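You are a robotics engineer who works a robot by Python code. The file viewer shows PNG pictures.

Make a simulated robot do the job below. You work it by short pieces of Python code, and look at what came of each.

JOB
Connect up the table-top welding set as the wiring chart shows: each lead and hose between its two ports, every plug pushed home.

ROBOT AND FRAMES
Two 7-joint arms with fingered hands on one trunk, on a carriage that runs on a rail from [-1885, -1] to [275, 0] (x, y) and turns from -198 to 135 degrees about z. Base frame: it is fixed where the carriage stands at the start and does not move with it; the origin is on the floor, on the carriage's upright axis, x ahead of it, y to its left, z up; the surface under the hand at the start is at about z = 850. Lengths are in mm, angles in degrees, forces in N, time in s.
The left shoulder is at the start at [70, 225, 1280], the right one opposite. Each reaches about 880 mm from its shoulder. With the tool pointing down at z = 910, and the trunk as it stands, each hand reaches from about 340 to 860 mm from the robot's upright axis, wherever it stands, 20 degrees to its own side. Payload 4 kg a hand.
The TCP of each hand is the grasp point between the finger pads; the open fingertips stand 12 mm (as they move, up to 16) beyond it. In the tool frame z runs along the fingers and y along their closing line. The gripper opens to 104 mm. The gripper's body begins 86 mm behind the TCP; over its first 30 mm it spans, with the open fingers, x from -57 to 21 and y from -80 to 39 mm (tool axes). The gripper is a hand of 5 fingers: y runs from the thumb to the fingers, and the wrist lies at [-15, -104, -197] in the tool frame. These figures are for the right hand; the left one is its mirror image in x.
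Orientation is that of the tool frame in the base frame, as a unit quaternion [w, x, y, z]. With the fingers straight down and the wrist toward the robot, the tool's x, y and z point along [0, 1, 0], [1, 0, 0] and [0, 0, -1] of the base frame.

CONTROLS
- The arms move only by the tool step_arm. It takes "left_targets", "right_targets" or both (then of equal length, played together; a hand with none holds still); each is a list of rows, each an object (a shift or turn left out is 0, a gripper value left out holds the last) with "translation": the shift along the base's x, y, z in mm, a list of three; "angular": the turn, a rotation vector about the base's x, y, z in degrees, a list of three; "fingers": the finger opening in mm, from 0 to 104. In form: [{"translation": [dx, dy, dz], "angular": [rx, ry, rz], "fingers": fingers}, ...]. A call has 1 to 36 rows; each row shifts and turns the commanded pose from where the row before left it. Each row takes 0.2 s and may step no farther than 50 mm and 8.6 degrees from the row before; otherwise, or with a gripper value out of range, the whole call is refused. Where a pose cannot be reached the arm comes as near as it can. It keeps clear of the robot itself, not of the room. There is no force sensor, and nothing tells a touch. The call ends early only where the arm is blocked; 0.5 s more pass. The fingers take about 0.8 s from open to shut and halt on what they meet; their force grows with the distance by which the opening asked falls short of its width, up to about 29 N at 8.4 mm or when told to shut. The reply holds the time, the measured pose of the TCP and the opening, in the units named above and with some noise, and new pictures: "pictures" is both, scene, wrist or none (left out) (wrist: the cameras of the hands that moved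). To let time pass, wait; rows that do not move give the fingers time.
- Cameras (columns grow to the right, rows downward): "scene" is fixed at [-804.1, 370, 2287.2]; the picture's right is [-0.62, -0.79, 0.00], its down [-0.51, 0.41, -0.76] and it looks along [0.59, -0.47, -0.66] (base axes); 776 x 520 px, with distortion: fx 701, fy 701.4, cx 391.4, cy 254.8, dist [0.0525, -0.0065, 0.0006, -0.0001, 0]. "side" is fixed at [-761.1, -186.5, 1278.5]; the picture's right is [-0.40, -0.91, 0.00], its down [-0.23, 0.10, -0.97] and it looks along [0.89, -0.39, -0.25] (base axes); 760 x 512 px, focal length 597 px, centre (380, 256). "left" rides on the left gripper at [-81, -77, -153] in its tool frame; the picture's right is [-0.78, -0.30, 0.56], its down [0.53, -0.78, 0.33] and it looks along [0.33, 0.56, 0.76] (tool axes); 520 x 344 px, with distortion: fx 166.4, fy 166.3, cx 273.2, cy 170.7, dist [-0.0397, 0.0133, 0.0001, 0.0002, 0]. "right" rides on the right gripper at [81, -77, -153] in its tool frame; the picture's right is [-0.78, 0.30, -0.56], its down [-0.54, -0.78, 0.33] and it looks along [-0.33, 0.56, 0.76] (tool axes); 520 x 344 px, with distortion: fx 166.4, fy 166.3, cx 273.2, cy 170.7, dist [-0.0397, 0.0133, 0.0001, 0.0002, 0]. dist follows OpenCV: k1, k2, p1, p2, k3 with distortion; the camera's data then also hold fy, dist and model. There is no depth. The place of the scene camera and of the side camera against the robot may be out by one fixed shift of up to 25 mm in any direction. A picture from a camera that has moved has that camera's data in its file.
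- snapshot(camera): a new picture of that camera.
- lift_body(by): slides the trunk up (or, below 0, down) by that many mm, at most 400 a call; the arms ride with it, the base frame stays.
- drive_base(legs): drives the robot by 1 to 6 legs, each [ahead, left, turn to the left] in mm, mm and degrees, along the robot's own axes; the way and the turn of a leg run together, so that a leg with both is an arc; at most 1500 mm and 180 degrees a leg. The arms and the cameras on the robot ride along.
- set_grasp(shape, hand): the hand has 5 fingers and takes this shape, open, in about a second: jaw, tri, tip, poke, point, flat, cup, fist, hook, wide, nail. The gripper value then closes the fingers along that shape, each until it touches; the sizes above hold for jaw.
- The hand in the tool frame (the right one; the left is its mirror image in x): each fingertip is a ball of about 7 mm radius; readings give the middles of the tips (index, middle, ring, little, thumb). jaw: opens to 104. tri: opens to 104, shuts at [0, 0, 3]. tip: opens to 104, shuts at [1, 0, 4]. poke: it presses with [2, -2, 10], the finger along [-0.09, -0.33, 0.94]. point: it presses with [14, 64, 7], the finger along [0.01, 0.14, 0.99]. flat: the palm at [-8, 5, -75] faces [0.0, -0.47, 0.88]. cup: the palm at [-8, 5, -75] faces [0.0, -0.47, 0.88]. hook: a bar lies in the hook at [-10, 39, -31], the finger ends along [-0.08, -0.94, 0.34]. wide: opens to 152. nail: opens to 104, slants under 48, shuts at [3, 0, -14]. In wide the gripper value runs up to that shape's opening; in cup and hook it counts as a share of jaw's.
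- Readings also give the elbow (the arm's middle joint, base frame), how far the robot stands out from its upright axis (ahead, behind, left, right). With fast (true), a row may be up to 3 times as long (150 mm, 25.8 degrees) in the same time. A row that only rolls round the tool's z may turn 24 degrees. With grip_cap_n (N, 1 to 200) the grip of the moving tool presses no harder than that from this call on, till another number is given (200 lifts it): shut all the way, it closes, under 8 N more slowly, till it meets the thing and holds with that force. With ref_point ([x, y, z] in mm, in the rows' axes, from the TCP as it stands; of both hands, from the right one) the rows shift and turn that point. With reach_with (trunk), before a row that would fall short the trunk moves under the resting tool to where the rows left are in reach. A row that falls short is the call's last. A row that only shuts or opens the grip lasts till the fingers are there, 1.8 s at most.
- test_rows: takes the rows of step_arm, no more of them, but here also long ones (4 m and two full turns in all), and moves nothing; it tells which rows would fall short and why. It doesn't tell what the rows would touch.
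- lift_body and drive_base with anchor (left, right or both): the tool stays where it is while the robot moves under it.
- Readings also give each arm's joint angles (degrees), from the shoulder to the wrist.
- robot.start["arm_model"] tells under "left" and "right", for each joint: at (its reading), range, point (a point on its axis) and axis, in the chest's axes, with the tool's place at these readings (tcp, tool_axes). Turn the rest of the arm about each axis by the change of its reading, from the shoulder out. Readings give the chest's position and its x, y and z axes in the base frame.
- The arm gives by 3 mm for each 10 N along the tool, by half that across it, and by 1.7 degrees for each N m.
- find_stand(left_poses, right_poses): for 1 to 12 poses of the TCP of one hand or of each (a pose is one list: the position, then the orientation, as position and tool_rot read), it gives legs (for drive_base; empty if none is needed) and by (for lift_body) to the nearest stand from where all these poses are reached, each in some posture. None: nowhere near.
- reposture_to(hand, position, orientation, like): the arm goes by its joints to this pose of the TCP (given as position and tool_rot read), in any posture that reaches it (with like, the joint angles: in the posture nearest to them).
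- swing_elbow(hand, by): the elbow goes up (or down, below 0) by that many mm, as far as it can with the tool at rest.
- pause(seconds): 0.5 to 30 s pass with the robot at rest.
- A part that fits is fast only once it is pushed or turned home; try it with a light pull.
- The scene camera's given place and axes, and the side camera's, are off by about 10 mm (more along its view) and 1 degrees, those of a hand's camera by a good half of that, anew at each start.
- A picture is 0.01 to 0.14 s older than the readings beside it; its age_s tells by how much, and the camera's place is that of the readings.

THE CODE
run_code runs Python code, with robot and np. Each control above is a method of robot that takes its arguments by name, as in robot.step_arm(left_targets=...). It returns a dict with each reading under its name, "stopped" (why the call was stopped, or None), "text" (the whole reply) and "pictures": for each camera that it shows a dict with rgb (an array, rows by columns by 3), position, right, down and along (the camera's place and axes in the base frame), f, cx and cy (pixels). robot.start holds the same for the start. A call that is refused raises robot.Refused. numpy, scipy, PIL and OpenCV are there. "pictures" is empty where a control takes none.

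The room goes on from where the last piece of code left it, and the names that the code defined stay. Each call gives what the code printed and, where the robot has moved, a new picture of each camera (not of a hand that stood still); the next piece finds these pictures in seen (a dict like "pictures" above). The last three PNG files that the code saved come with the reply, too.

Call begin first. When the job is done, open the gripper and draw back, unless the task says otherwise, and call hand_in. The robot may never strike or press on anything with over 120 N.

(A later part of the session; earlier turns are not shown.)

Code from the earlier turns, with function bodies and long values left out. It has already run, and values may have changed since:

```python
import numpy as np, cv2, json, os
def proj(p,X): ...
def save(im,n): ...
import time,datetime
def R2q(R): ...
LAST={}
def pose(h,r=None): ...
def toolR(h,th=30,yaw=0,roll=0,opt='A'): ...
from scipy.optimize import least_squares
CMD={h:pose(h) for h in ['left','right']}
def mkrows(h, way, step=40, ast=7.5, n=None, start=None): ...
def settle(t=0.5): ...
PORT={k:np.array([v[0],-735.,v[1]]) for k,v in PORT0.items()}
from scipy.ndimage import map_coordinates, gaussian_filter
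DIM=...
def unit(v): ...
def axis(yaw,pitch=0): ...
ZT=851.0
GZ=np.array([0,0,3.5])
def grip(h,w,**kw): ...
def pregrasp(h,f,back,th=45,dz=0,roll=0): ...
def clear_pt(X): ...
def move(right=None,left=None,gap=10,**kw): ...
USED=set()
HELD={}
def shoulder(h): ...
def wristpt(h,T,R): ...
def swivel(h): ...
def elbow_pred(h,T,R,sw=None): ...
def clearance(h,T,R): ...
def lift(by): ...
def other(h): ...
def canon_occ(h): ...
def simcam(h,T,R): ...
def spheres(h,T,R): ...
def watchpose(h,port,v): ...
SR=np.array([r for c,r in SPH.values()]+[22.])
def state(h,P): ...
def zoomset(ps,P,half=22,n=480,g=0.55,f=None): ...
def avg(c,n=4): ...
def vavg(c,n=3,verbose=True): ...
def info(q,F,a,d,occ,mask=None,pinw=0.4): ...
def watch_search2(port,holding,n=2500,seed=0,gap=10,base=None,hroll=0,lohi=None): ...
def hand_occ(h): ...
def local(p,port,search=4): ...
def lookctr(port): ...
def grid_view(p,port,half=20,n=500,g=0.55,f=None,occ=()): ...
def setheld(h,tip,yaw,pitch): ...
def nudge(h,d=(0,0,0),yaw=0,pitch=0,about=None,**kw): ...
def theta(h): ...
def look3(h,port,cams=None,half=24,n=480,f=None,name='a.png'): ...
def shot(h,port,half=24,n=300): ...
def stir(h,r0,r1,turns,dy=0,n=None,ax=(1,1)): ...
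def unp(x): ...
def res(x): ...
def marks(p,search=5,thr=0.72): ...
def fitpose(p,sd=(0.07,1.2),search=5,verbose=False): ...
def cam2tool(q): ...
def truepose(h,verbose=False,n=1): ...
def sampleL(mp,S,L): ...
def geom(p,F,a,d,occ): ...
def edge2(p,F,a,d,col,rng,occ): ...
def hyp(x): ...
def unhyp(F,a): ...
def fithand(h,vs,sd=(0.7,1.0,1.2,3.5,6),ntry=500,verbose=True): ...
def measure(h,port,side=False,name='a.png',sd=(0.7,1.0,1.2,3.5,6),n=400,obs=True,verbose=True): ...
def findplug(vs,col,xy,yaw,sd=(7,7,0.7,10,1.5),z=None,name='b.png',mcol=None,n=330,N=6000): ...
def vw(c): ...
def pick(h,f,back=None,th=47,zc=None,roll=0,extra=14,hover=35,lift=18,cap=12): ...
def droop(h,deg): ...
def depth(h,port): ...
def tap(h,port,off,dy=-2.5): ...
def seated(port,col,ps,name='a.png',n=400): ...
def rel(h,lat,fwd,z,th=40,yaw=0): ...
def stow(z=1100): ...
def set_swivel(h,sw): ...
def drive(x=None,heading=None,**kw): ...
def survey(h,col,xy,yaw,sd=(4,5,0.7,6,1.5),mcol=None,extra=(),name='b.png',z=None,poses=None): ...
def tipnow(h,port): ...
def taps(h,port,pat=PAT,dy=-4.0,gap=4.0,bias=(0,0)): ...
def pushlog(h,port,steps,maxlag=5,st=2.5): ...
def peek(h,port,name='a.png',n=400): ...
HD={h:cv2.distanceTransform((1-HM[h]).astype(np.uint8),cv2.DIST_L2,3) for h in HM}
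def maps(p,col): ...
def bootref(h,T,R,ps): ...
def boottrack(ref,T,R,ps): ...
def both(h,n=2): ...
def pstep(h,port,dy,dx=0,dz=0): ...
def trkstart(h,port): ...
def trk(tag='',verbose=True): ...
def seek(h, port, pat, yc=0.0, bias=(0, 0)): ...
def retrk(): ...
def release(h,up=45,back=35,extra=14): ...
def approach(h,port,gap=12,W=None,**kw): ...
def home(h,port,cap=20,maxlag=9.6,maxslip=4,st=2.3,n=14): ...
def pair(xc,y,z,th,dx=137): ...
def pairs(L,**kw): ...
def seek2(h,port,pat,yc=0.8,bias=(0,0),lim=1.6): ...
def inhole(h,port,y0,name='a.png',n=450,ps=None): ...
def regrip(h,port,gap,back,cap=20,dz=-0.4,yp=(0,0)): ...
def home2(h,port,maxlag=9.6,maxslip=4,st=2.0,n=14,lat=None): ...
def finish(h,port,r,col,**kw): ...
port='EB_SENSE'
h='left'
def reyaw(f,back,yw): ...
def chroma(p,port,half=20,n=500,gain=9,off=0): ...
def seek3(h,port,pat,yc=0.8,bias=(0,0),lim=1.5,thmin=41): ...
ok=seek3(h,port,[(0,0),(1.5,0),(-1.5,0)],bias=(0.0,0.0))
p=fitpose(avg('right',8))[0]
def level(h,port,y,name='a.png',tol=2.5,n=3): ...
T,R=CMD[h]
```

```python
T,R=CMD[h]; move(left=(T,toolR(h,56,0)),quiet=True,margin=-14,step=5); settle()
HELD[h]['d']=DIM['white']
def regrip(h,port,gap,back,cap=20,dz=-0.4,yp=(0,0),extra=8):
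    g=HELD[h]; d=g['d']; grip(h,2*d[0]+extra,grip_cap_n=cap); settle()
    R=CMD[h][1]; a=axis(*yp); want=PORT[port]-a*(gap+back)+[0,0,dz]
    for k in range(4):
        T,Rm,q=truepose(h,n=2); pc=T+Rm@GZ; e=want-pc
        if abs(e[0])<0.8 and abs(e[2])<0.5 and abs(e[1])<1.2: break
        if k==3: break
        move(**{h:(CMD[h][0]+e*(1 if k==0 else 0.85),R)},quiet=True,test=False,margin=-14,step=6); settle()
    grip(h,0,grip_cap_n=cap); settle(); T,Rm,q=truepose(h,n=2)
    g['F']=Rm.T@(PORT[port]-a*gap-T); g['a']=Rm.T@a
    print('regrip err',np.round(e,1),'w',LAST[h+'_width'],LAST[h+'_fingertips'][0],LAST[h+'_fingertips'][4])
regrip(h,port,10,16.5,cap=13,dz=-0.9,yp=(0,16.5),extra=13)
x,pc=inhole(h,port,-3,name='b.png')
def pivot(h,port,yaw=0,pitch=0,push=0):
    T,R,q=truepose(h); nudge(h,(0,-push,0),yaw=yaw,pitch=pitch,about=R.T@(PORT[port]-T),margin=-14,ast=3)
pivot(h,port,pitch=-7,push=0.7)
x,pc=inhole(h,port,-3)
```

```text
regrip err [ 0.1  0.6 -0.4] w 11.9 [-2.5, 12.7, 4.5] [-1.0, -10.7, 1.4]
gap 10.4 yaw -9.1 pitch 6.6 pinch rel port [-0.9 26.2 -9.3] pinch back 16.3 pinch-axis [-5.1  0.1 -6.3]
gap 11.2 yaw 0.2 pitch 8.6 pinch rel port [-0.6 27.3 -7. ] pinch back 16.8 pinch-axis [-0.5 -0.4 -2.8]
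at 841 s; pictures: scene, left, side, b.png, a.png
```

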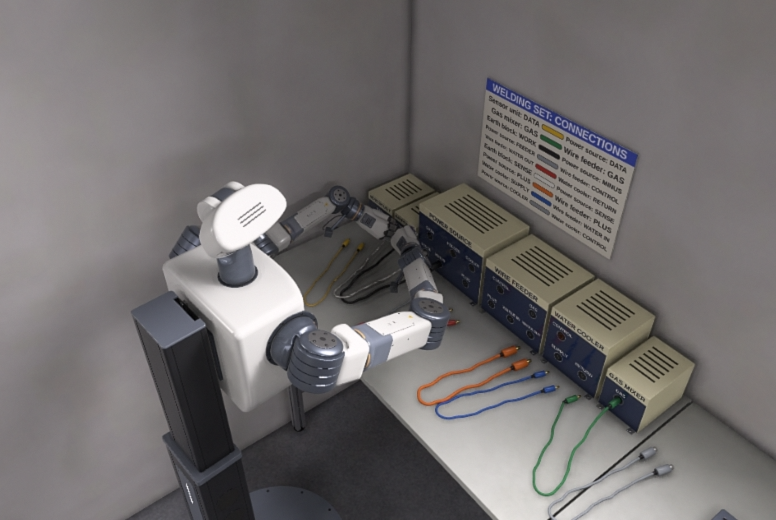

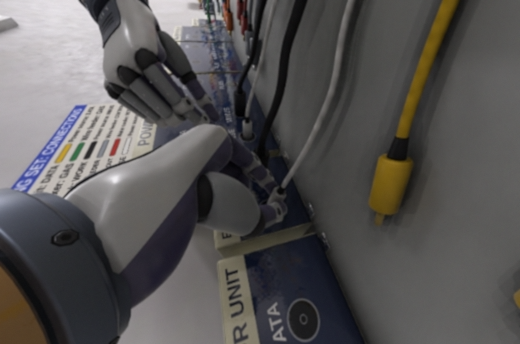

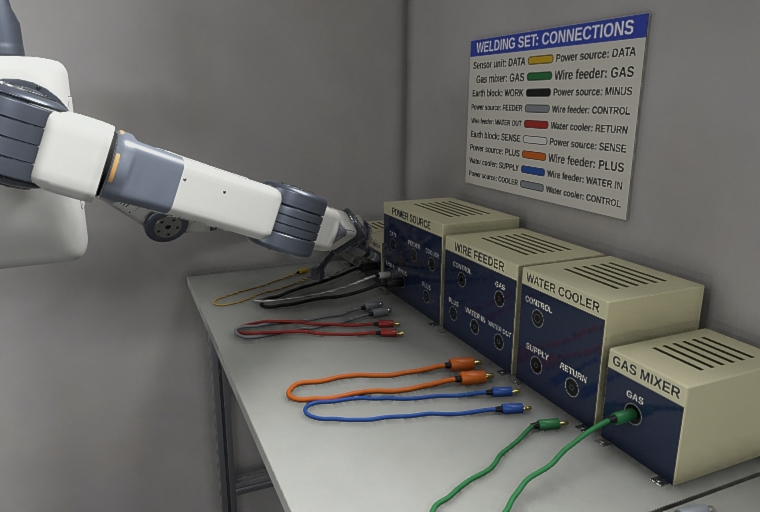

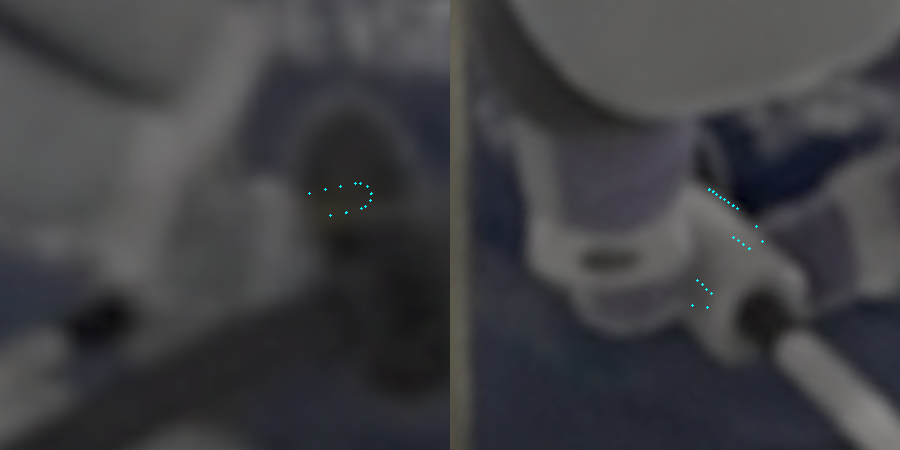

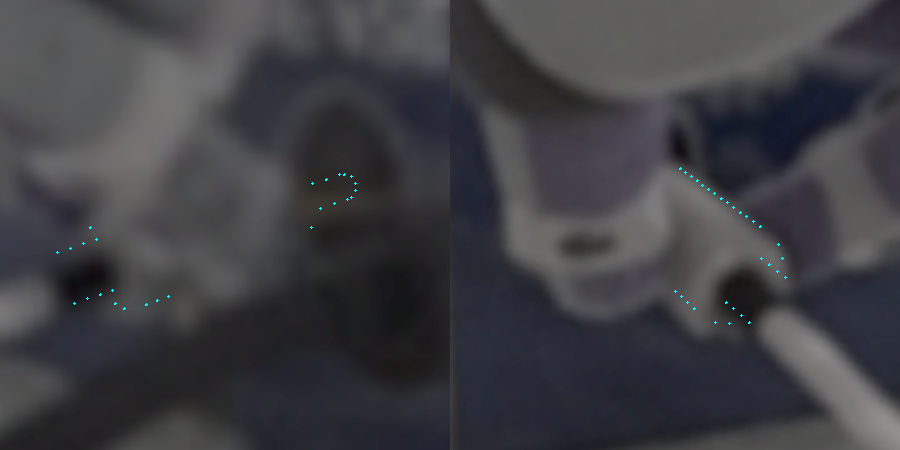

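```python
f=measure(h,port,sd=(0.7,1.5,1.5,3,5),name='b.png')
pivot(h,port,pitch=-6,push=1.0)
f=measure(h,port,sd=(0.7,1.5,1.5,3,5))
```

```text
left prior [-0.6 -1.7 16.   0.1  5.7] fit [-1.1 -1.7 14.4 -1.8  6.5] n [20, 25]
tip-port [-1.8 -0.7  0.4] yaw,pitch [-2.  10.6] theta 49.0 marks [8, 7] w 11.4
left prior [-0.7 -1.7 14.4 -1.8  6.5] fit [-1.1 -1.6 13.4 -2.3  6.7] n [16, 23]
tip-port [-2.2 -1.   1.1] yaw,pitch [-2.3  4.7] theta 43.0 marks [7, 6] w 11.4
at 843 s; pictures: scene, left, side, b.png, a.png
```

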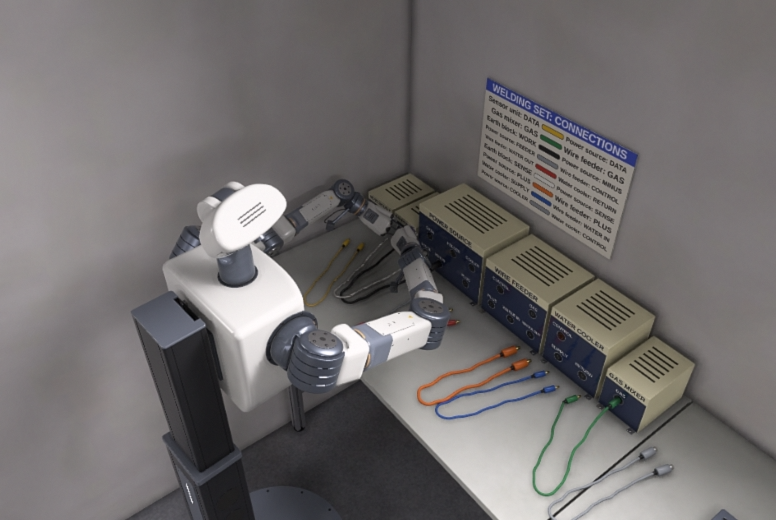

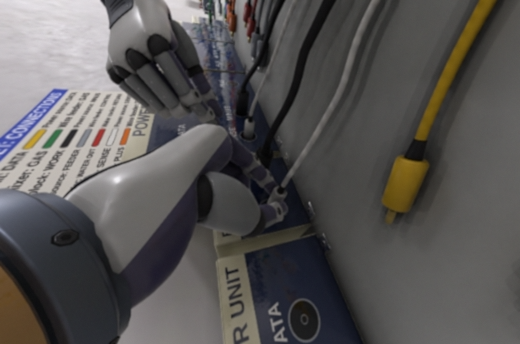

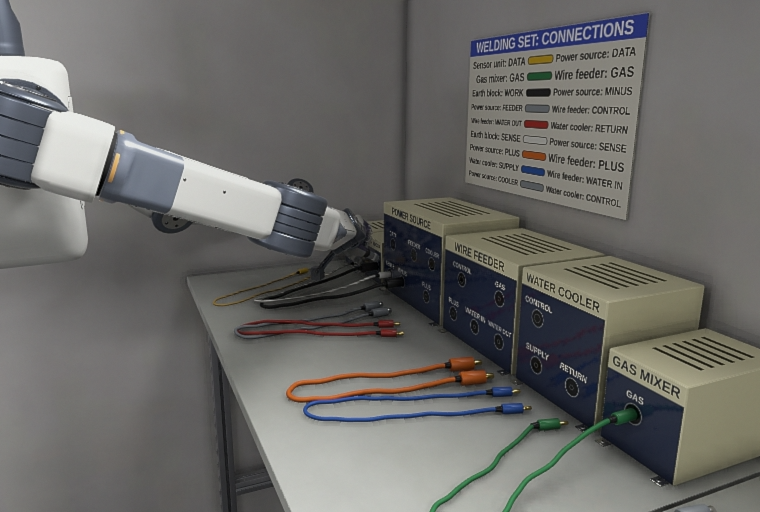

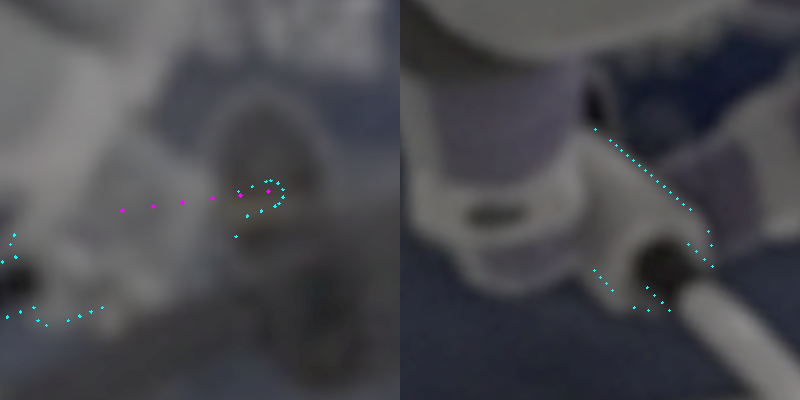

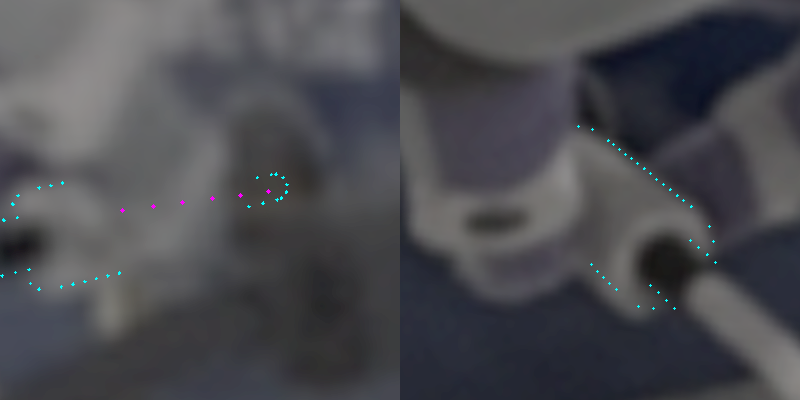

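```python
trkstart(h,port)
for i in range(6):
    nudge(h,(0,-1.4,0.35),margin=-14); r=trk(str(i))
    if r['slip'][1]>2.2 or r['slip'][2]<-3 or r['lag'][1]>3.5: break
x,pc=inhole(h,port,r['y'])
```

```text
track from [-2.2 -1.   1.1] [365, 154]
0 hand [-2.3 -2.1  1.3] plug y -1.8 lag [-0.1  0.3 -0.2] slip [ 0.   0.3 -0.1] [0.14, 0.15] w 11.4
1 hand [-2.1 -2.6  1.1] plug y -2.7 lag [ 0.1  1.2 -0.7] slip [-0.2 -0.1 -0.4] [0.13, 0.54] w 11.4
2 hand [-2.3 -4.   1.9] plug y -3.4 lag [-0.1  1.2 -0.3] slip [-0.2  0.7  0. ] [0.15, 0.34] w 11.4
3 hand [-2.1 -5.8  2.4] plug y -5.3 lag [ 0.1  0.8 -0.1] slip [-0.3  0.5  0.3] [0.27, 0.57] w 11.4
4 hand [-2.  -6.3  2.5] plug y -5.4 lag [ 0.2  1.7 -0.3] slip [0.  0.9 0.3] [0.22, 0.49] w 11.4
5 hand [-2.2 -6.9  3.3] plug y -5.8 lag [0.1 2.5 0.1] slip [-0.2  1.1  0.7] [0.43, 0.57] w 11.4
gap 7.7 yaw 0.8 pitch -1.0 pinch rel port [-0.6 20.4 -0.1] pinch back 12.7 pinch-axis [-0.3  0.  -0.5]
at 849 s; pictures: scene, left, side, a.png
```

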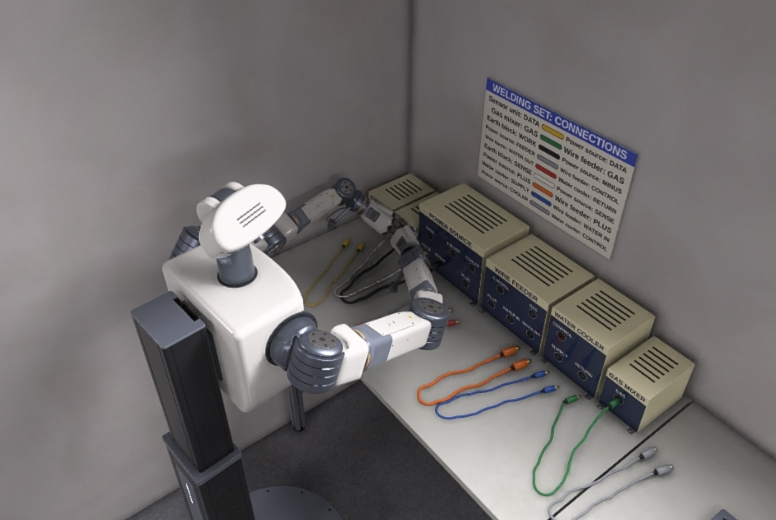

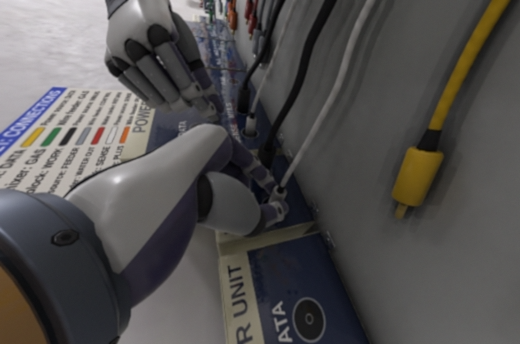

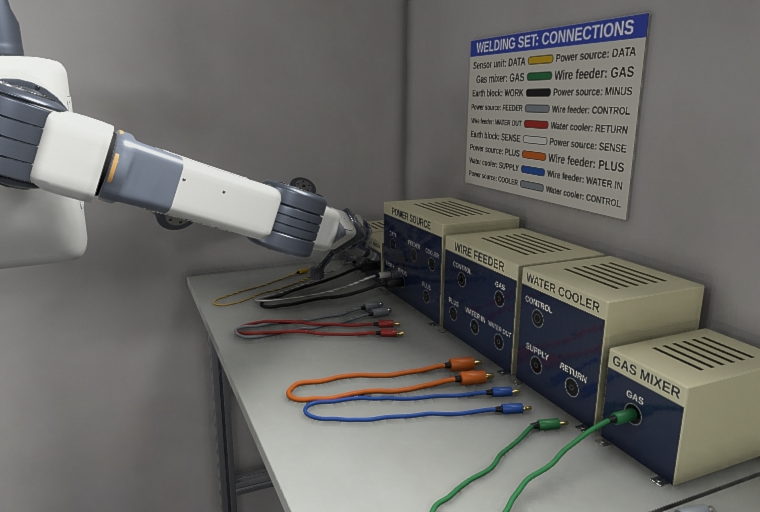

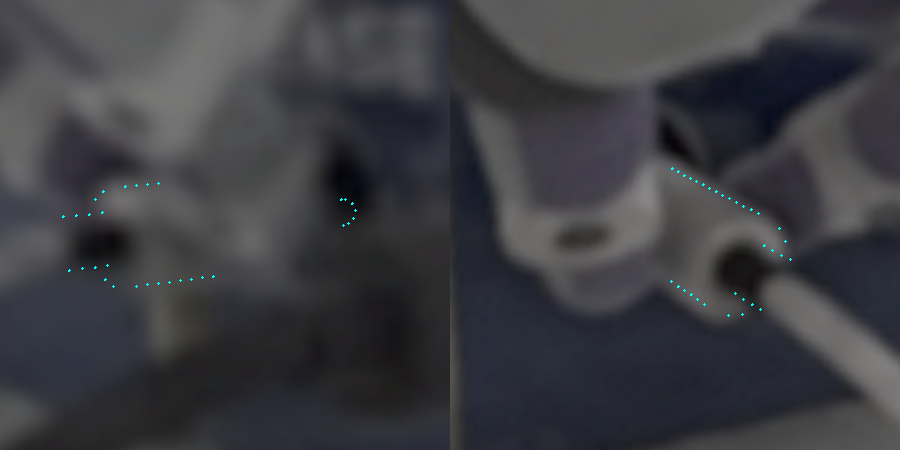

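```python
nudge(h,(0,-1.8,0),margin=-14); r=trk()
nudge(h,r['lag']*[0.9,1,0.9]-[0,0.7,0],margin=-14)
grip(h,21,grip_cap_n=20); settle(); T,R=CMD[h]; move(left=(T+[0,4,0],toolR(h,46)),quiet=True,margin=-14,step=5); settle()
x,pc=inhole(h,port,r['y'],name=None)
regrip(h,port,x[0],18.5,yp=(0,min(max(x[2],0),5)))
trkstart(h,port); r=home2(h,port,maxlag=8.5,maxslip=4)
```

```text
hand [-2.7 -8.   3. ] plug y -6.2 lag [-0.5  3.2 -0.2] slip [-0.1  1.9  1.2] [0.48, 0.46] w 11.9
gap 7.3 yaw -1.0 pitch -0.7 pinch rel port [ 1.2 21.4  1.3] pinch back 14.2 pinch-axis [ 0.8 -0.   1. ]
regrip err [ 0.5 -0.9  0.3] w 9.4 [-2.6, 10.6, 4.2] [0.9, -12.4, 1.6]
track from [ 0.  -5.7  0. ] [296, 100]
0 hand [ 0.2 -6.1  0.1] plug y -5.7 lag [0.3 1.6 0.2] slip [ 0.2  0.4 -0.1] [0.12, 0.38] w 9.4
1 hand [-0.3 -7.3 -0.1] plug y -6.0 lag [ 0.   2.3 -0. ] slip [ 0.2  1.3 -1.1] [0.22, 0.42] w 9.4
2 hand [-0.  -7.7 -0.2] plug y -6.3 lag [ 0.1  4.  -0.2] slip [ 0.   1.4 -1.4] [0.25, 0.38] w 9.4
3 hand [-0.4 -8.3  0. ] plug y -6.3 lag [-0.3  5.4 -0. ] slip [ 0.   2.  -1.5] [0.26, 0.43] w 9.5
4 hand [ -0.2 -11.4   0.3] plug y -9.3 lag [-0.4  4.3  0.2] slip [-0.   2.1 -1.4] [0.25, 0.54] w 9.5
5 hand [ -0.3 -13.1   0.4] plug y -10.7 lag [-0.6  4.6  0.5] slip [ 0.1  2.4 -1.4] [0.23, 0.36] w 9.5
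6 hand [ -0.3 -13.8   0.4] plug y -11.1 lag [-0.8  5.9  0.8] slip [ 0.   2.7 -1. ] [0.23, 0.44] w 9.7
7 hand [ -0.3 -14.3   0.3] plug y -11.6 lag [-1.   7.4  1. ] slip [-0.3  2.7 -1.2] [0.35, 0.39] w 9.7
8 hand [ -0.2 -15.4   0.1] plug y -11.1 lag [-1.1  8.3  1.1] slip [-0.2  4.3 -0.9] [0.41, 0.56] w 10.5
theta 45.4 [(np.float64(10.7), 'lilk', 'box'), (np.float64(15.2), 'ringk', 'box')]
at 867 s; pictures: scene, side, b.png
```

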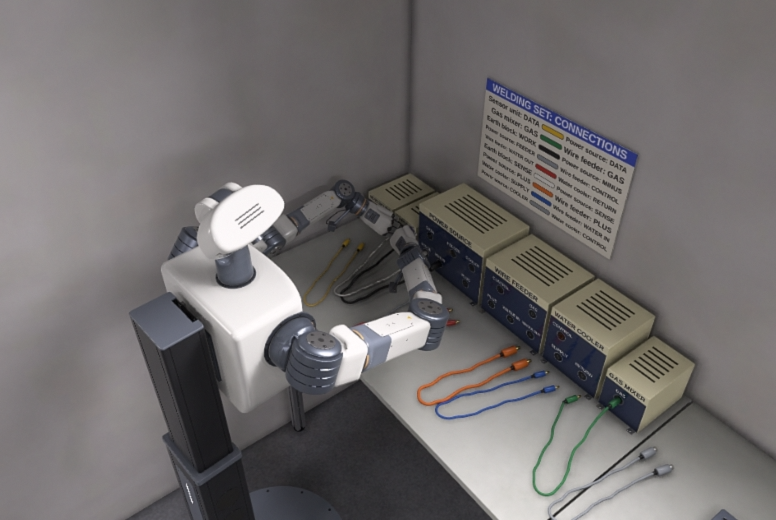

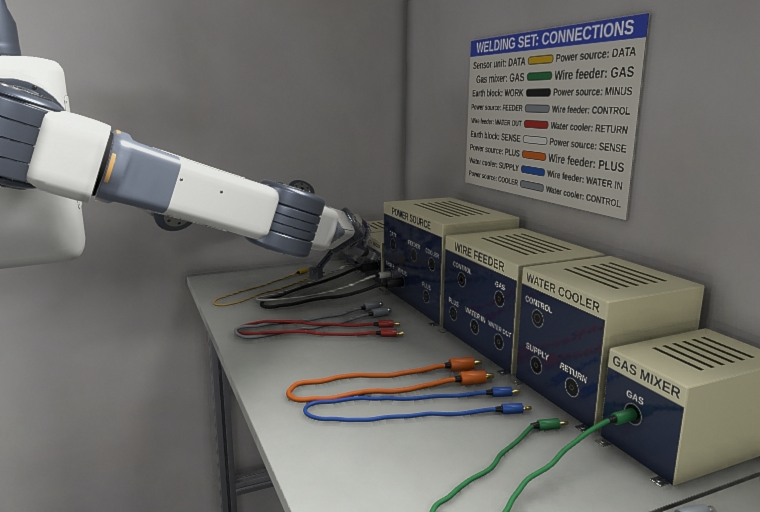

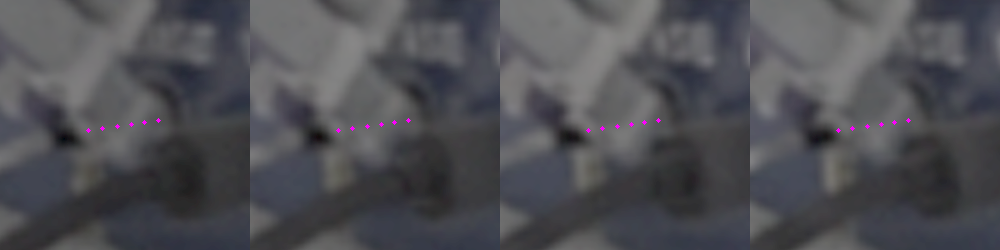

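```python
finish(h,port,r,'white')
print(swivel('left'),swivel('right'),LAST['right_elbow'],LAST['left_elbow'],LAST['chest position'],LAST['robot x, y, heading'])
```

```text
EB_SENSE white gap 2.6 yaw,pitch [-0.3 -0.5]
(35, 157, 583) (82, 130, 608) [56.2, -401.0, 1125.0] [653.8, -249.4, 1043.6] [238.8, -0.2, 1250.2] [236.7, -1.0, -85.4]
at 872 s; pictures: scene, right, left, side, a.png
```

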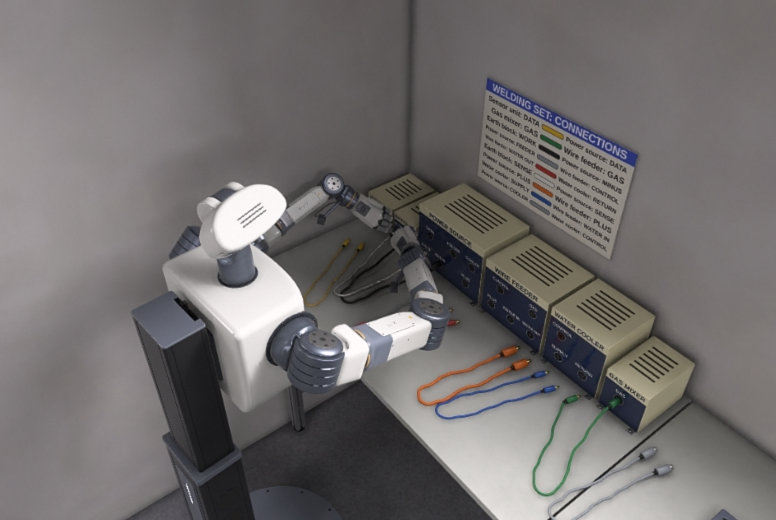

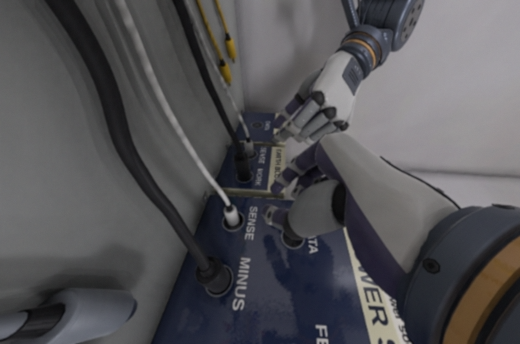

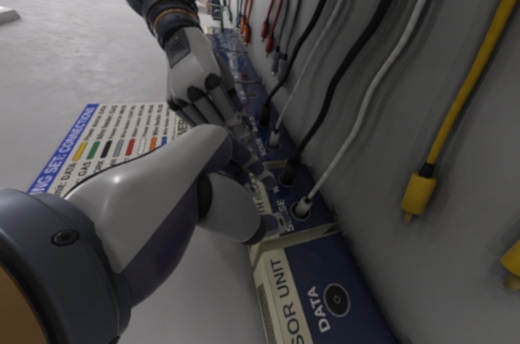

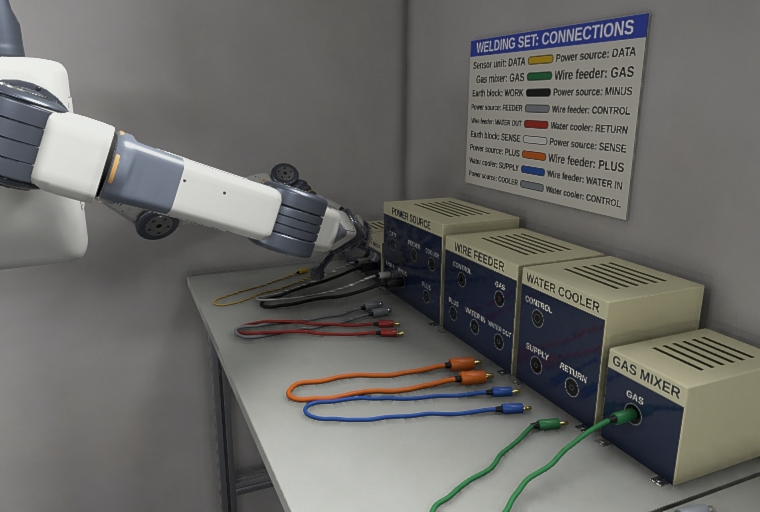

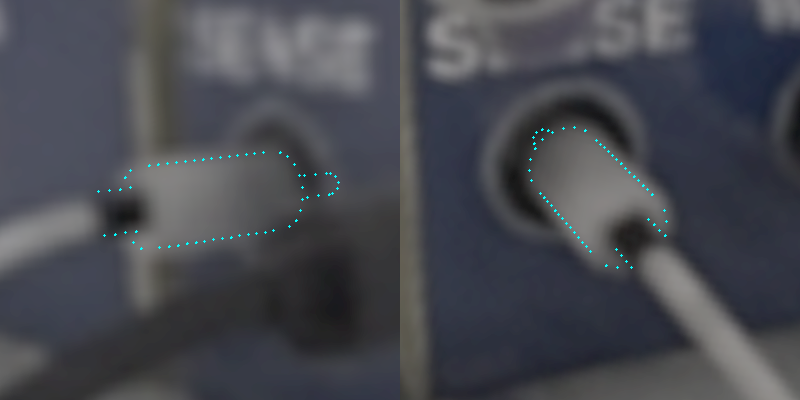

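```python
PCOL={'GM_GAS':'green','EB_WORK':'black','PS_MINUS':'black','EB_SENSE':'white','PS_SENSE':'white','SU_DATA':'yellow','PS_DATA':'yellow','PS_PLUS':'orange','WF_PLUS':'orange','WF_WOUT':'red','WC_RETURN':'red','WC_SUPPLY':'blue','WF_WIN':'blue','WF_GAS':'green','PS_FEEDER':'grey','WF_CONTROL':'grey','PS_COOLER':'grey','WC_CONTROL':'grey'}
def plug_obst(skip=()):
    o=[]
    for k in USED:
        if k in skip: continue
        d=DIM[PCOL[k]]; P=PORT[k]; up=P[2]>940
        for s in np.arange(5,d[1],8): o.append((P+[0,s,0],d[0]+1))
        for s in np.arange(0,130,8): o.append((P+[0,d[1]+s*(1-s/600 if up else 1),-min((s/(11 if up else 19))**2,P[2]-858)],d[4]+1+s/18))
    return o
def seg_clear(A,B,C,r):
    v=B-A; t=np.clip((C-A)@v/(v@v),0,1); return (np.linalg.norm(A+t[:,None]*v-C,axis=1)-r).min()
def find_watch(h,port,Rh,col,back=16,n=4000,seed=0,reach=625,sh=None,lo=None,hi=None,verbose=True,minlos=2):
    o=other(h); sg=1 if h=='right' else -1; P=PORT[port]; d=DIM[col]; rs=np.random.RandomState(seed); S0=shoulder(o) if sh is None else sh
    Ths=[P+[0,g+back,0]-Rh@GZ for g in (d[3]+6,d[3],0)]
    def hsph(T): 
        S=spheres(h,T,Rh); fo=[(T+Rh@(np.array([0,s_*(d[0]+6),3.5])+np.array([0,s_*0.53,-0.85])*t),r) for s_ in(1,-1) for t,r in((0,7.5),(6,8.5),(12,9.5),(22,11.5),(34,12))]
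        return np.vstack([S[:-1],[c for c,r in fo]]),np.r_[SR[:-1],[r for c,r in fo]]
    HS=[hsph(T) for T in Ths]; ob=plug_obst(); OC=np.array([c for c,r in ob]); OR=np.array([r for c,r in ob])
    tg=[(0,P+[0,7,0]),(0,P+[0,14,0]),(0,P),(1,P+[0,d[3]+d[1]+4,-1]),(2,P+[0,d[1]+4,-2])]
    def ev(v,full=False):
        T,R=watchpose(h,port,v); S=spheres(o,T,R)
        if (S[:,2]-SR).min()<ZT+22: return
        if np.linalg.norm(wristpt(o,T,R)-S0)>reach: return
        if (np.linalg.norm(S[:,None]-OC[None],axis=2)-SR[:,None]-OR[None]).min()<4: return
        g=min((np.linalg.norm(S[:,None]-spheres(h,Th,Rh)[None],axis=2)-SR[:,None]-SR[None]).min() for Th in (Ths[0],Ths[2]))
        if g<17: return
        q=simcam(o,T,R); c=q['position']; los=[]
        for i,X in tg:
            u=proj(q,X)
            if not np.isfinite(u).all() or not(12<u[0]<508 and 12<u[1]<332) or HD[o][int(u[1]),int(u[0])]<10: return
            los.append(min(seg_clear(c,X+unit(c-X)*3,*HS[i]),seg_clear(c,X,OC,OR)))
        if min(los[:3])<minlos: return
        if min(min(clear_pt(X).values())-r for X,r in zip(S,SR))<12: return
        u0=proj(q,P); sz=np.linalg.norm(proj(q,P+[0,0,1])-u0); sx=np.linalg.norm(proj(q,P+[1,0,0])-u0); sy=np.linalg.norm(proj(q,P+[0,1,0])-u0)
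        cost=np.hypot(1/sz,0.6/sx)+0.3/sy+0.15*sum(max(0,2-l) for l in los[3:])
        return (cost,sx,sy,sz,np.round(los,1),np.round(c-P),np.round(u0),g) if full else cost
    lo=np.array(lo or [40,15,0,25,-45,-25.],float);hi=np.array(hi or [220,140,120,65,25,30.],float); best=(99,None)
    for i in range(n):
        v=lo+(hi-lo)*rs.rand(6) if best[1] is None or i<n//2 else np.clip(best[1]+(hi-lo)*0.04*rs.randn(6),lo,hi)
        e=ev(v)
        if e and e<best[0]: best=(e,v)
    if best[1] is None: print('none'); return
    if verbose: print(np.round(best[1]).tolist(),ev(best[1],True))
    return best[1]
t0=time.time()
Rh=toolR('left',45,0,-32); Th=PORT['SU_DATA']+[0,16,0]-Rh@GZ; print(clearance('left',Th,Rh)[:4], wristpt('left',Th,Rh))
for seed in (0,1): v=find_watch('left','SU_DATA',Rh,'yellow',sh=shoulder('right')+[40,-15,0],seed=seed,n=6000)
print(time.time()-t0, shoulder('right'),shoulder('left'))
v=find_watch('left','PS_DATA',toolR('left',45),'yellow',n=6000)
```

```text
[(np.float64(9.3), 'lilk', 'box'), (np.float64(14.0), 'ringk', 'box'), (np.float64(24.6), 'midk', 'box'), (np.float64(33.7), 'cam', 'wall')] [ 703.2 -603.  1080.3]
[131.0, 63.0, 92.0, 65.0, -33.0, 14.0] (np.float64(4.886446165032961), np.float64(0.27777446795032196), np.float64(0.4548224245875967), np.float64(0.5330719873759963), array([ 2. ,  2.4,  3.6, -1.8, -3.3]), array([-286.,  165.,   63.]), array([217., 180.]), np.float64(22.20723582227687))
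[130.0, 101.0, 99.0, 65.0, -45.0, 17.0] (np.float64(4.797258230713023), np.float64(0.287945089251646), np.float64(0.46915548755777586), np.float64(0.5366200788222213), array([ 2.1,  2.3,  3.9, -1.8, -3.3]), array([-300.,  170.,   66.]), array([208., 216.]), np.float64(18.483235209299394))
14.758519172668457 [  19.8  -87.3 1250.2] [ 468.5  -52.7 1250.2]
[81.0, 29.0, 120.0, 65.0, -23.0, 30.0] (np.float64(2.3508573657208056), np.float64(0.4678173023037642), np.float64(0.5693552564198492), np.float64(0.7710950795801085), array([ 6.8,  2.2, 11.3,  2.7,  3.9]), array([-205.,  162.,   73.]), array([176., 183.]), np.float64(17.84087712727871))
at 872 s; pictures: none, as the robot has not moved
```

```python
for th,ro in ((45,-26),(41,-25),(43,-27)):
    Rh=toolR('left',th,0,ro); Th=PORT['SU_DATA']+[0,16,0]-Rh@GZ; print(th,ro,clearance('left',Th,Rh)[:4])
    for seed in (0,1): v=find_watch('left','SU_DATA',Rh,'yellow',sh=shoulder('right')+[40,-15,0],seed=seed,n=6000,hi=[220,160,140,72,25,30])
```

```text
45 -26 [(np.float64(9.3), 'lilk', 'box'), (np.float64(14.0), 'ringk', 'box'), (np.float64(16.5), 'wrist', 'wall'), (np.float64(24.5), 'cam', 'wall')]
[118.0, 93.0, 140.0, 67.0, -44.0, 22.0] (np.float64(4.319596936102942), np.float64(0.35572855046963714), np.float64(0.506432597755101), np.float64(0.6173124294702113), array([ 2. ,  2.3,  3.5, -1.9, -3.4]), array([-283.,  169.,   94.]), array([176., 216.]), np.float64(31.343566226136176))
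[117.0, 88.0, 132.0, 72.0, 25.0, 30.0] (np.float64(2.334804059212887), np.float64(0.7110014561454284), np.float64(0.34343501521485476), np.float64(0.8382388935352352), array([ 3.7,  3.7,  2.2, 11.6, 11.5]), array([-93., 261.,  66.]), array([157., 115.]), np.float64(18.00973434044954))
41 -25 [(np.float64(4.5), 'lilk', 'box'), (np.float64(10.4), 'ringk', 'box'), (np.float64(17.1), 'wrist', 'wall'), (np.float64(22.3), 'midk', 'box')]
[128.0, 74.0, 136.0, 72.0, 25.0, 30.0] (np.float64(2.0611436623094943), np.float64(0.7537150654478607), np.float64(0.42831628596344723), np.float64(0.9061485769298295), array([ 2.4,  2.8,  2. , 11.6, 11.6]), array([-104.,  247.,   70.]), array([150., 103.]), np.float64(29.623356879454704))
[125.0, 75.0, 138.0, 72.0, 25.0, 30.0] (np.float64(2.0676874542280634), np.float64(0.7541451806030053), np.float64(0.4232806507403109), np.float64(0.9076935885911366), array([ 3. ,  3.3,  2.3, 11.7, 11.6]), array([-101.,  248.,   72.]), array([149., 105.]), np.float64(26.026651600100863))
43 -27 [(np.float64(6.9), 'lilk', 'box'), (np.float64(12.2), 'ringk', 'box'), (np.float64(21.8), 'wrist', 'wall'), (np.float64(23.4), 'midk', 'box')]
[118.0, 86.0, 140.0, 72.0, -45.0, 15.0] (np.float64(4.493157539924981), np.float64(0.3413459611502655), np.float64(0.5213438926513774), np.float64(0.6240937995430861), array([ 2.1,  2.3,  3.9, -2.3, -4. ]), array([-284.,  157.,   90.]), array([173., 200.]), np.float64(28.507737354627665))
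[126.0, 79.0, 129.0, 72.0, 25.0, 30.0] (np.float64(2.208995415039976), np.float64(0.7294759502306198), np.float64(0.38023378113207124), np.float64(0.8639005352761111), array([ 2.7,  3. ,  2.2, 11.6, 11.5]), array([-102.,  253.,   63.]), array([158., 106.]), np.float64(23.901020295795817))
at 872 s; pictures: none, as the robot has not moved
```

```python
Tw,Rw=watchpose('left','SU_DATA',[126,79,129,72,25,30]); print(Tw,wristpt('right',Tw,Rw),clearance('right',Tw,Rw)[:3])
Tp,Rp=pregrasp('left',dict(F=np.array([697,-618,858.]),yp=[29,0],d=DIM['yellow']),16,47); print(Tp,wristpt('left',Tp,Rp),clearance('left',Tp,Rp)[:3],elbow_pred('left',Tp,Rp))
Rh=toolR('left',45,0,-27); Th=PORT['SU_DATA']+[0,16,0]-Rh@GZ; print(clearance('left',Th,Rh)[:4],elbow_pred('left',Th,Rh))
```

```text
[ 569.8 -671.1 1024.9] [ 531.3 -451.6 1038. ] [(np.float64(77.9), 'cam', 'table'), (np.float64(123.7), 'midk', 'box'), (np.float64(124.1), 'idxk', 'box')]
[ 688.  -601.8  860. ] [ 714.1 -434.3 1005.3] [(np.float64(22.8), 'idxk', 'table'), (np.float64(24.9), 'wrist', 'wall'), (np.float64(28.2), 'cam', 'table')] (array([ 653.3, -121.7,  973.3]), array([ 714.1, -434.3, 1005.3]))
[(np.float64(9.3), 'lilk', 'box'), (np.float64(14.0), 'ringk', 'box'), (np.float64(19.7), 'wrist', 'wall'), (np.float64(24.6), 'midk', 'box')] (array([ 641.3, -292.6, 1082.3]), array([ 719.3, -603. , 1078.9]))
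at 872 s; pictures: none, as the robot has not moved
```

```python
def pl(T,R): return [float(x) for x in T]+[float(x) for x in R2q(R)]
print(R2q(Rw))
r_=robot.find_stand(left_poses=[pl(Tp,Rp),pl(Th,Rh)],right_poses=[pl(Tw,Rw)]); print(r_['text'])
rows,_=mkrows('right',[(CMD['right'][0]+[0,30,70],None),(Tw+[-40,0,0],Rw)]); t=robot.test_rows(right_targets=rows); print(t['text'])
```

```text
[0.48165248629736, 0.740807989027299, 0.2915678429769613, -0.36633672867822387]
legs: None
by: None
right hand would fall short: row 9 (row 9: the arm would meet the robot's body; short by 8.0 mm and 5.0 degrees; the last pose is in reach with the trunk moved by -150.0 mm; with reach_with the robot looks for a place from which the rows are in reach)
right fingertips at the last pose, as now bent (base frame): [[540.0, -680.0, 1029.0], [535.0, -627.0, 1041.0], [525.0, -620.0, 1056.0], [520.0, -614.0, 1066.0], [517.0, -669.0, 1015.0]]
at 872 s; pictures: scene, side
```

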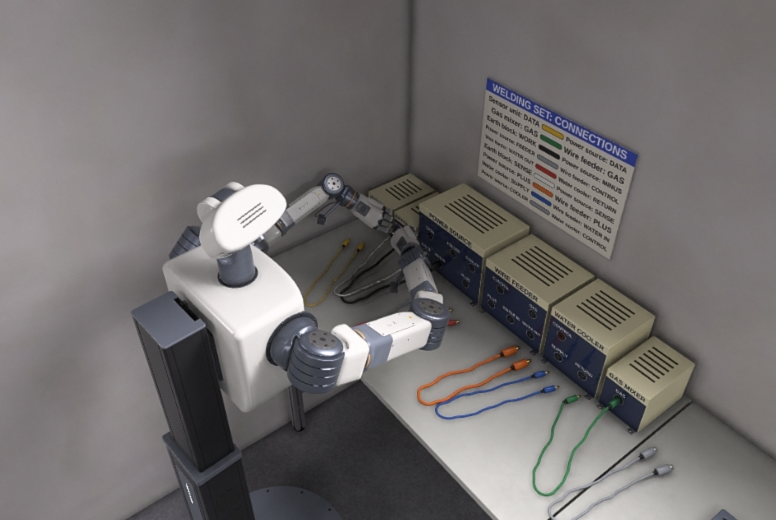

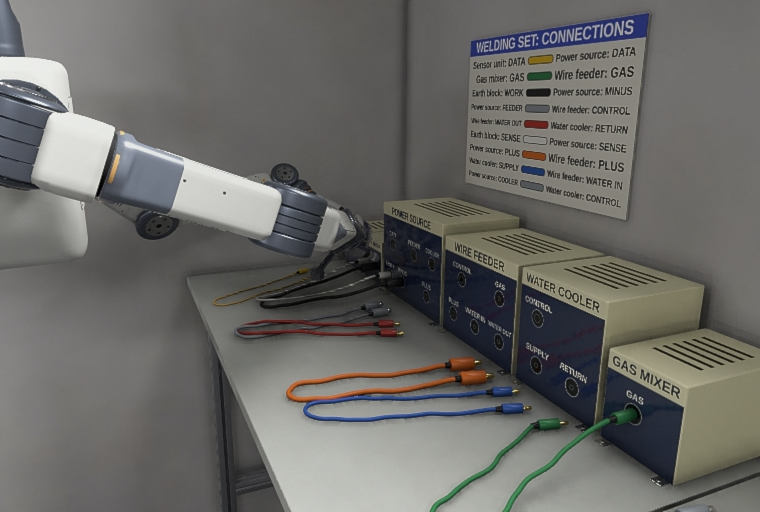

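```python
TRKMODE={'front':False}
def bootref(h,T,R,ps):
    g=HELD[h]; d=g['d']; F=T+R@g['F']; a=R@g['a']; M=R@toolR(h,45).T; occ=[(T+M@c,r) for c,r in canon_occ(h)]; ref=[]; Bs=[]
    for p in ps:
        front=TRKMODE['front'] and p['cam']!=h; B=F-a*4 if front else F-a*(d[1]+3)
        mk=np.zeros(p['rgb'].shape[:2],np.uint8)
        def disc(X,r,v):
            u=proj(p,X); e=np.linalg.norm(proj(p,X+r*unit(np.cross(X-p['position'],[0,0,1])))-u); cv2.circle(mk,(int(round(u[0]*8)),int(round(u[1]*8))),int(e*8),v,-1,shift=3)
        if front:
            for s_ in np.arange(3,14,2.): disc(F-a*s_,d[0]+1.5,1)
        else:
            for s_ in np.arange(-8,2,2.): disc(F-a*(d[1]+s_),d[0]+1.5,1)
            for s_ in np.arange(0,20,2.): disc(F-a*(d[1]+s_),d[4]+2,1)
            for c,r in occ:
                if np.linalg.norm(c-p['position'])<np.linalg.norm(B-p['position'])+6: disc(c,r,0)
        v,u=np.nonzero(mk); ref.append((np.c_[u,v].astype(float),gaussian_filter(p['rgb'].astype(np.float32),(.5,.5,0))[v,u],proj(p,B),p)); Bs.append(B)
    return dict(Bs=Bs,ref=ref,Bts=[R.T@(B-T) for B in Bs])
def boottrack(ref,T,R,ps):
    obs=[];qs=[]
    for (uv,val,u0,p0),p,Bt in zip(ref['ref'],ps,ref['Bts']):
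        im=gaussian_filter(p['rgb'].astype(np.float32),(.5,.5,0)); s0=proj(p,T+R@Bt)-u0
        def cost(S):
            U=uv[None]+S[:,None]; V=np.stack([map_coordinates(im[...,c],[U[...,1],U[...,0]],order=1,mode='nearest') for c in range(3)],-1)
            V=V*(val.mean()/V.mean((1,2),keepdims=True))**0.7; return np.log1p(((V-val[None])**2).sum(2)/150).mean(1)
        for rng,st in((4.5,0.5),(0.5,0.08)):
            gg=np.arange(-rng,rng+1e-6,st); S=s0+np.stack(np.meshgrid(gg,gg),-1).reshape(-1,2); c=cost(S); s0=S[c.argmin()]
        obs.append(u0+s0); qs.append(round(float(c.min()),2))
    s=least_squares(lambda s:np.r_[np.concatenate([proj(p,T+R@Bt+s)-u for p,Bt,u in zip(ps,ref['Bts'],obs)])/0.25,s/[3,6,4]],np.zeros(3)).x
    return T+R@ref['Bts'][-1]+s-ref['Bs'][-1],s,qs
move(right=[(CMD['right'][0]+[-10,25,35],None),(np.array([440,-660,990.]),toolR('right',55,10))],left=[(CMD['left'][0]+[0,15,15],None),(np.array([640,-630,950.]),toolR('left',45,22))],quiet=True,step=20); settle()
print(LAST['left_elbow'],swivel('left'))
vs=[vw('left'),vw('right')]
fL=findplug(vs,'yellow',(697,-618),29,sd=(4,4,0.7,4,1.5)); fR=findplug(vs,'yellow',(653,-643),28,sd=(4,4,0.7,4,1.5),name='a.png')
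```

```text
[692.0, -160.4, 1019.8] (43, 217, 498)
yellow F [ 695.1 -616.   858.1] yp [27.2 -1.5] n [54, 55] score 53
yellow F [ 649.2 -640.   858.3] yp [28.7 -0.4] n [54, 50] score 51
at 874 s; pictures: scene, right, left, side, b.png, a.png
```

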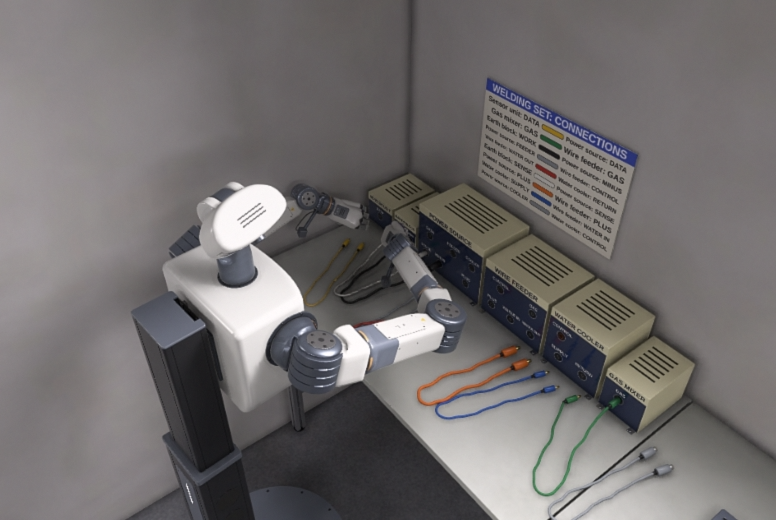

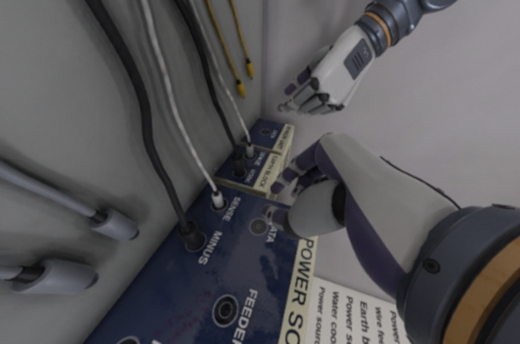

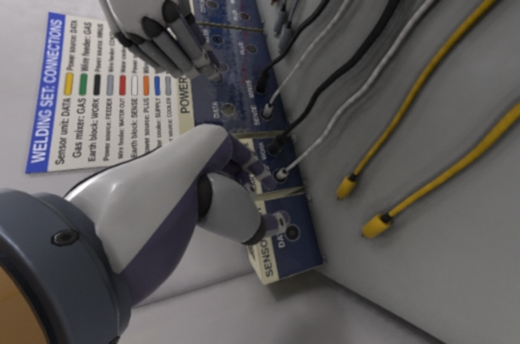

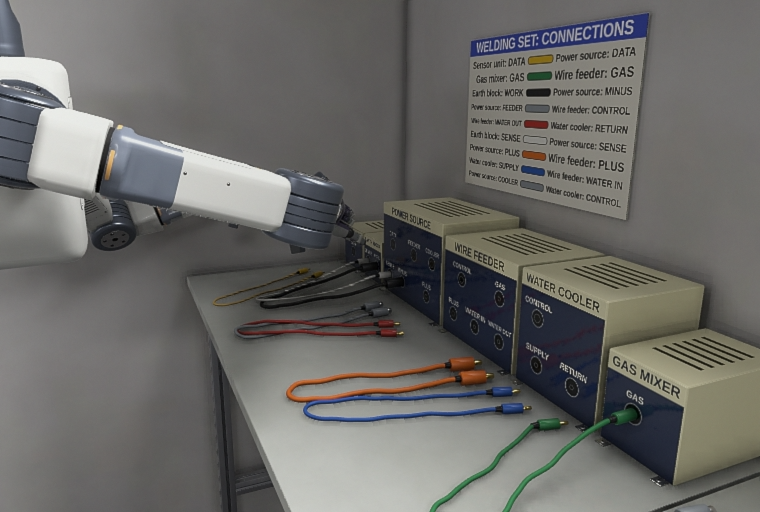

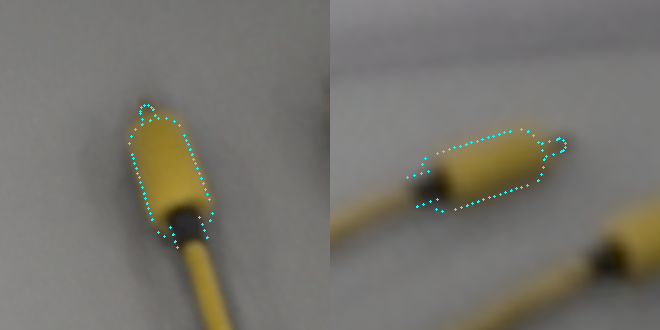

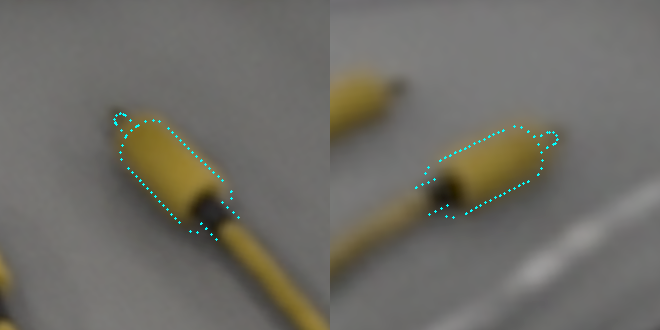

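```python
set_swivel('left',28)
h='left'; port='SU_DATA'
T,R=pregrasp('left',fL,16,47); move(left=(T+[-3,0,40],R),quiet=True,step=15); settle(); print(LAST['left_elbow'],swivel('left'),clearance('left',*pose('left'))[:3])
fL=findplug([vs[0],vw('left'),vw('right')],'yellow',(696,-617),28,sd=(3,3,0.5,3,1.0))
```

```text
left swivel (26, 218, 496) [642.5, -177.1, 984.9]
[645.5, -129.5, 970.5] (30, 216, 499) [(np.float64(23.5), 'wrist', 'wall'), (np.float64(49.2), 'fore2', 'wall'), (np.float64(57.6), 'cuff', 'wall')]
yellow F [ 694.9 -615.7  858. ] yp [27.1 -0.6] n [52, 53, 54] score 78
at 878 s; pictures: scene, left, side, b.png
```

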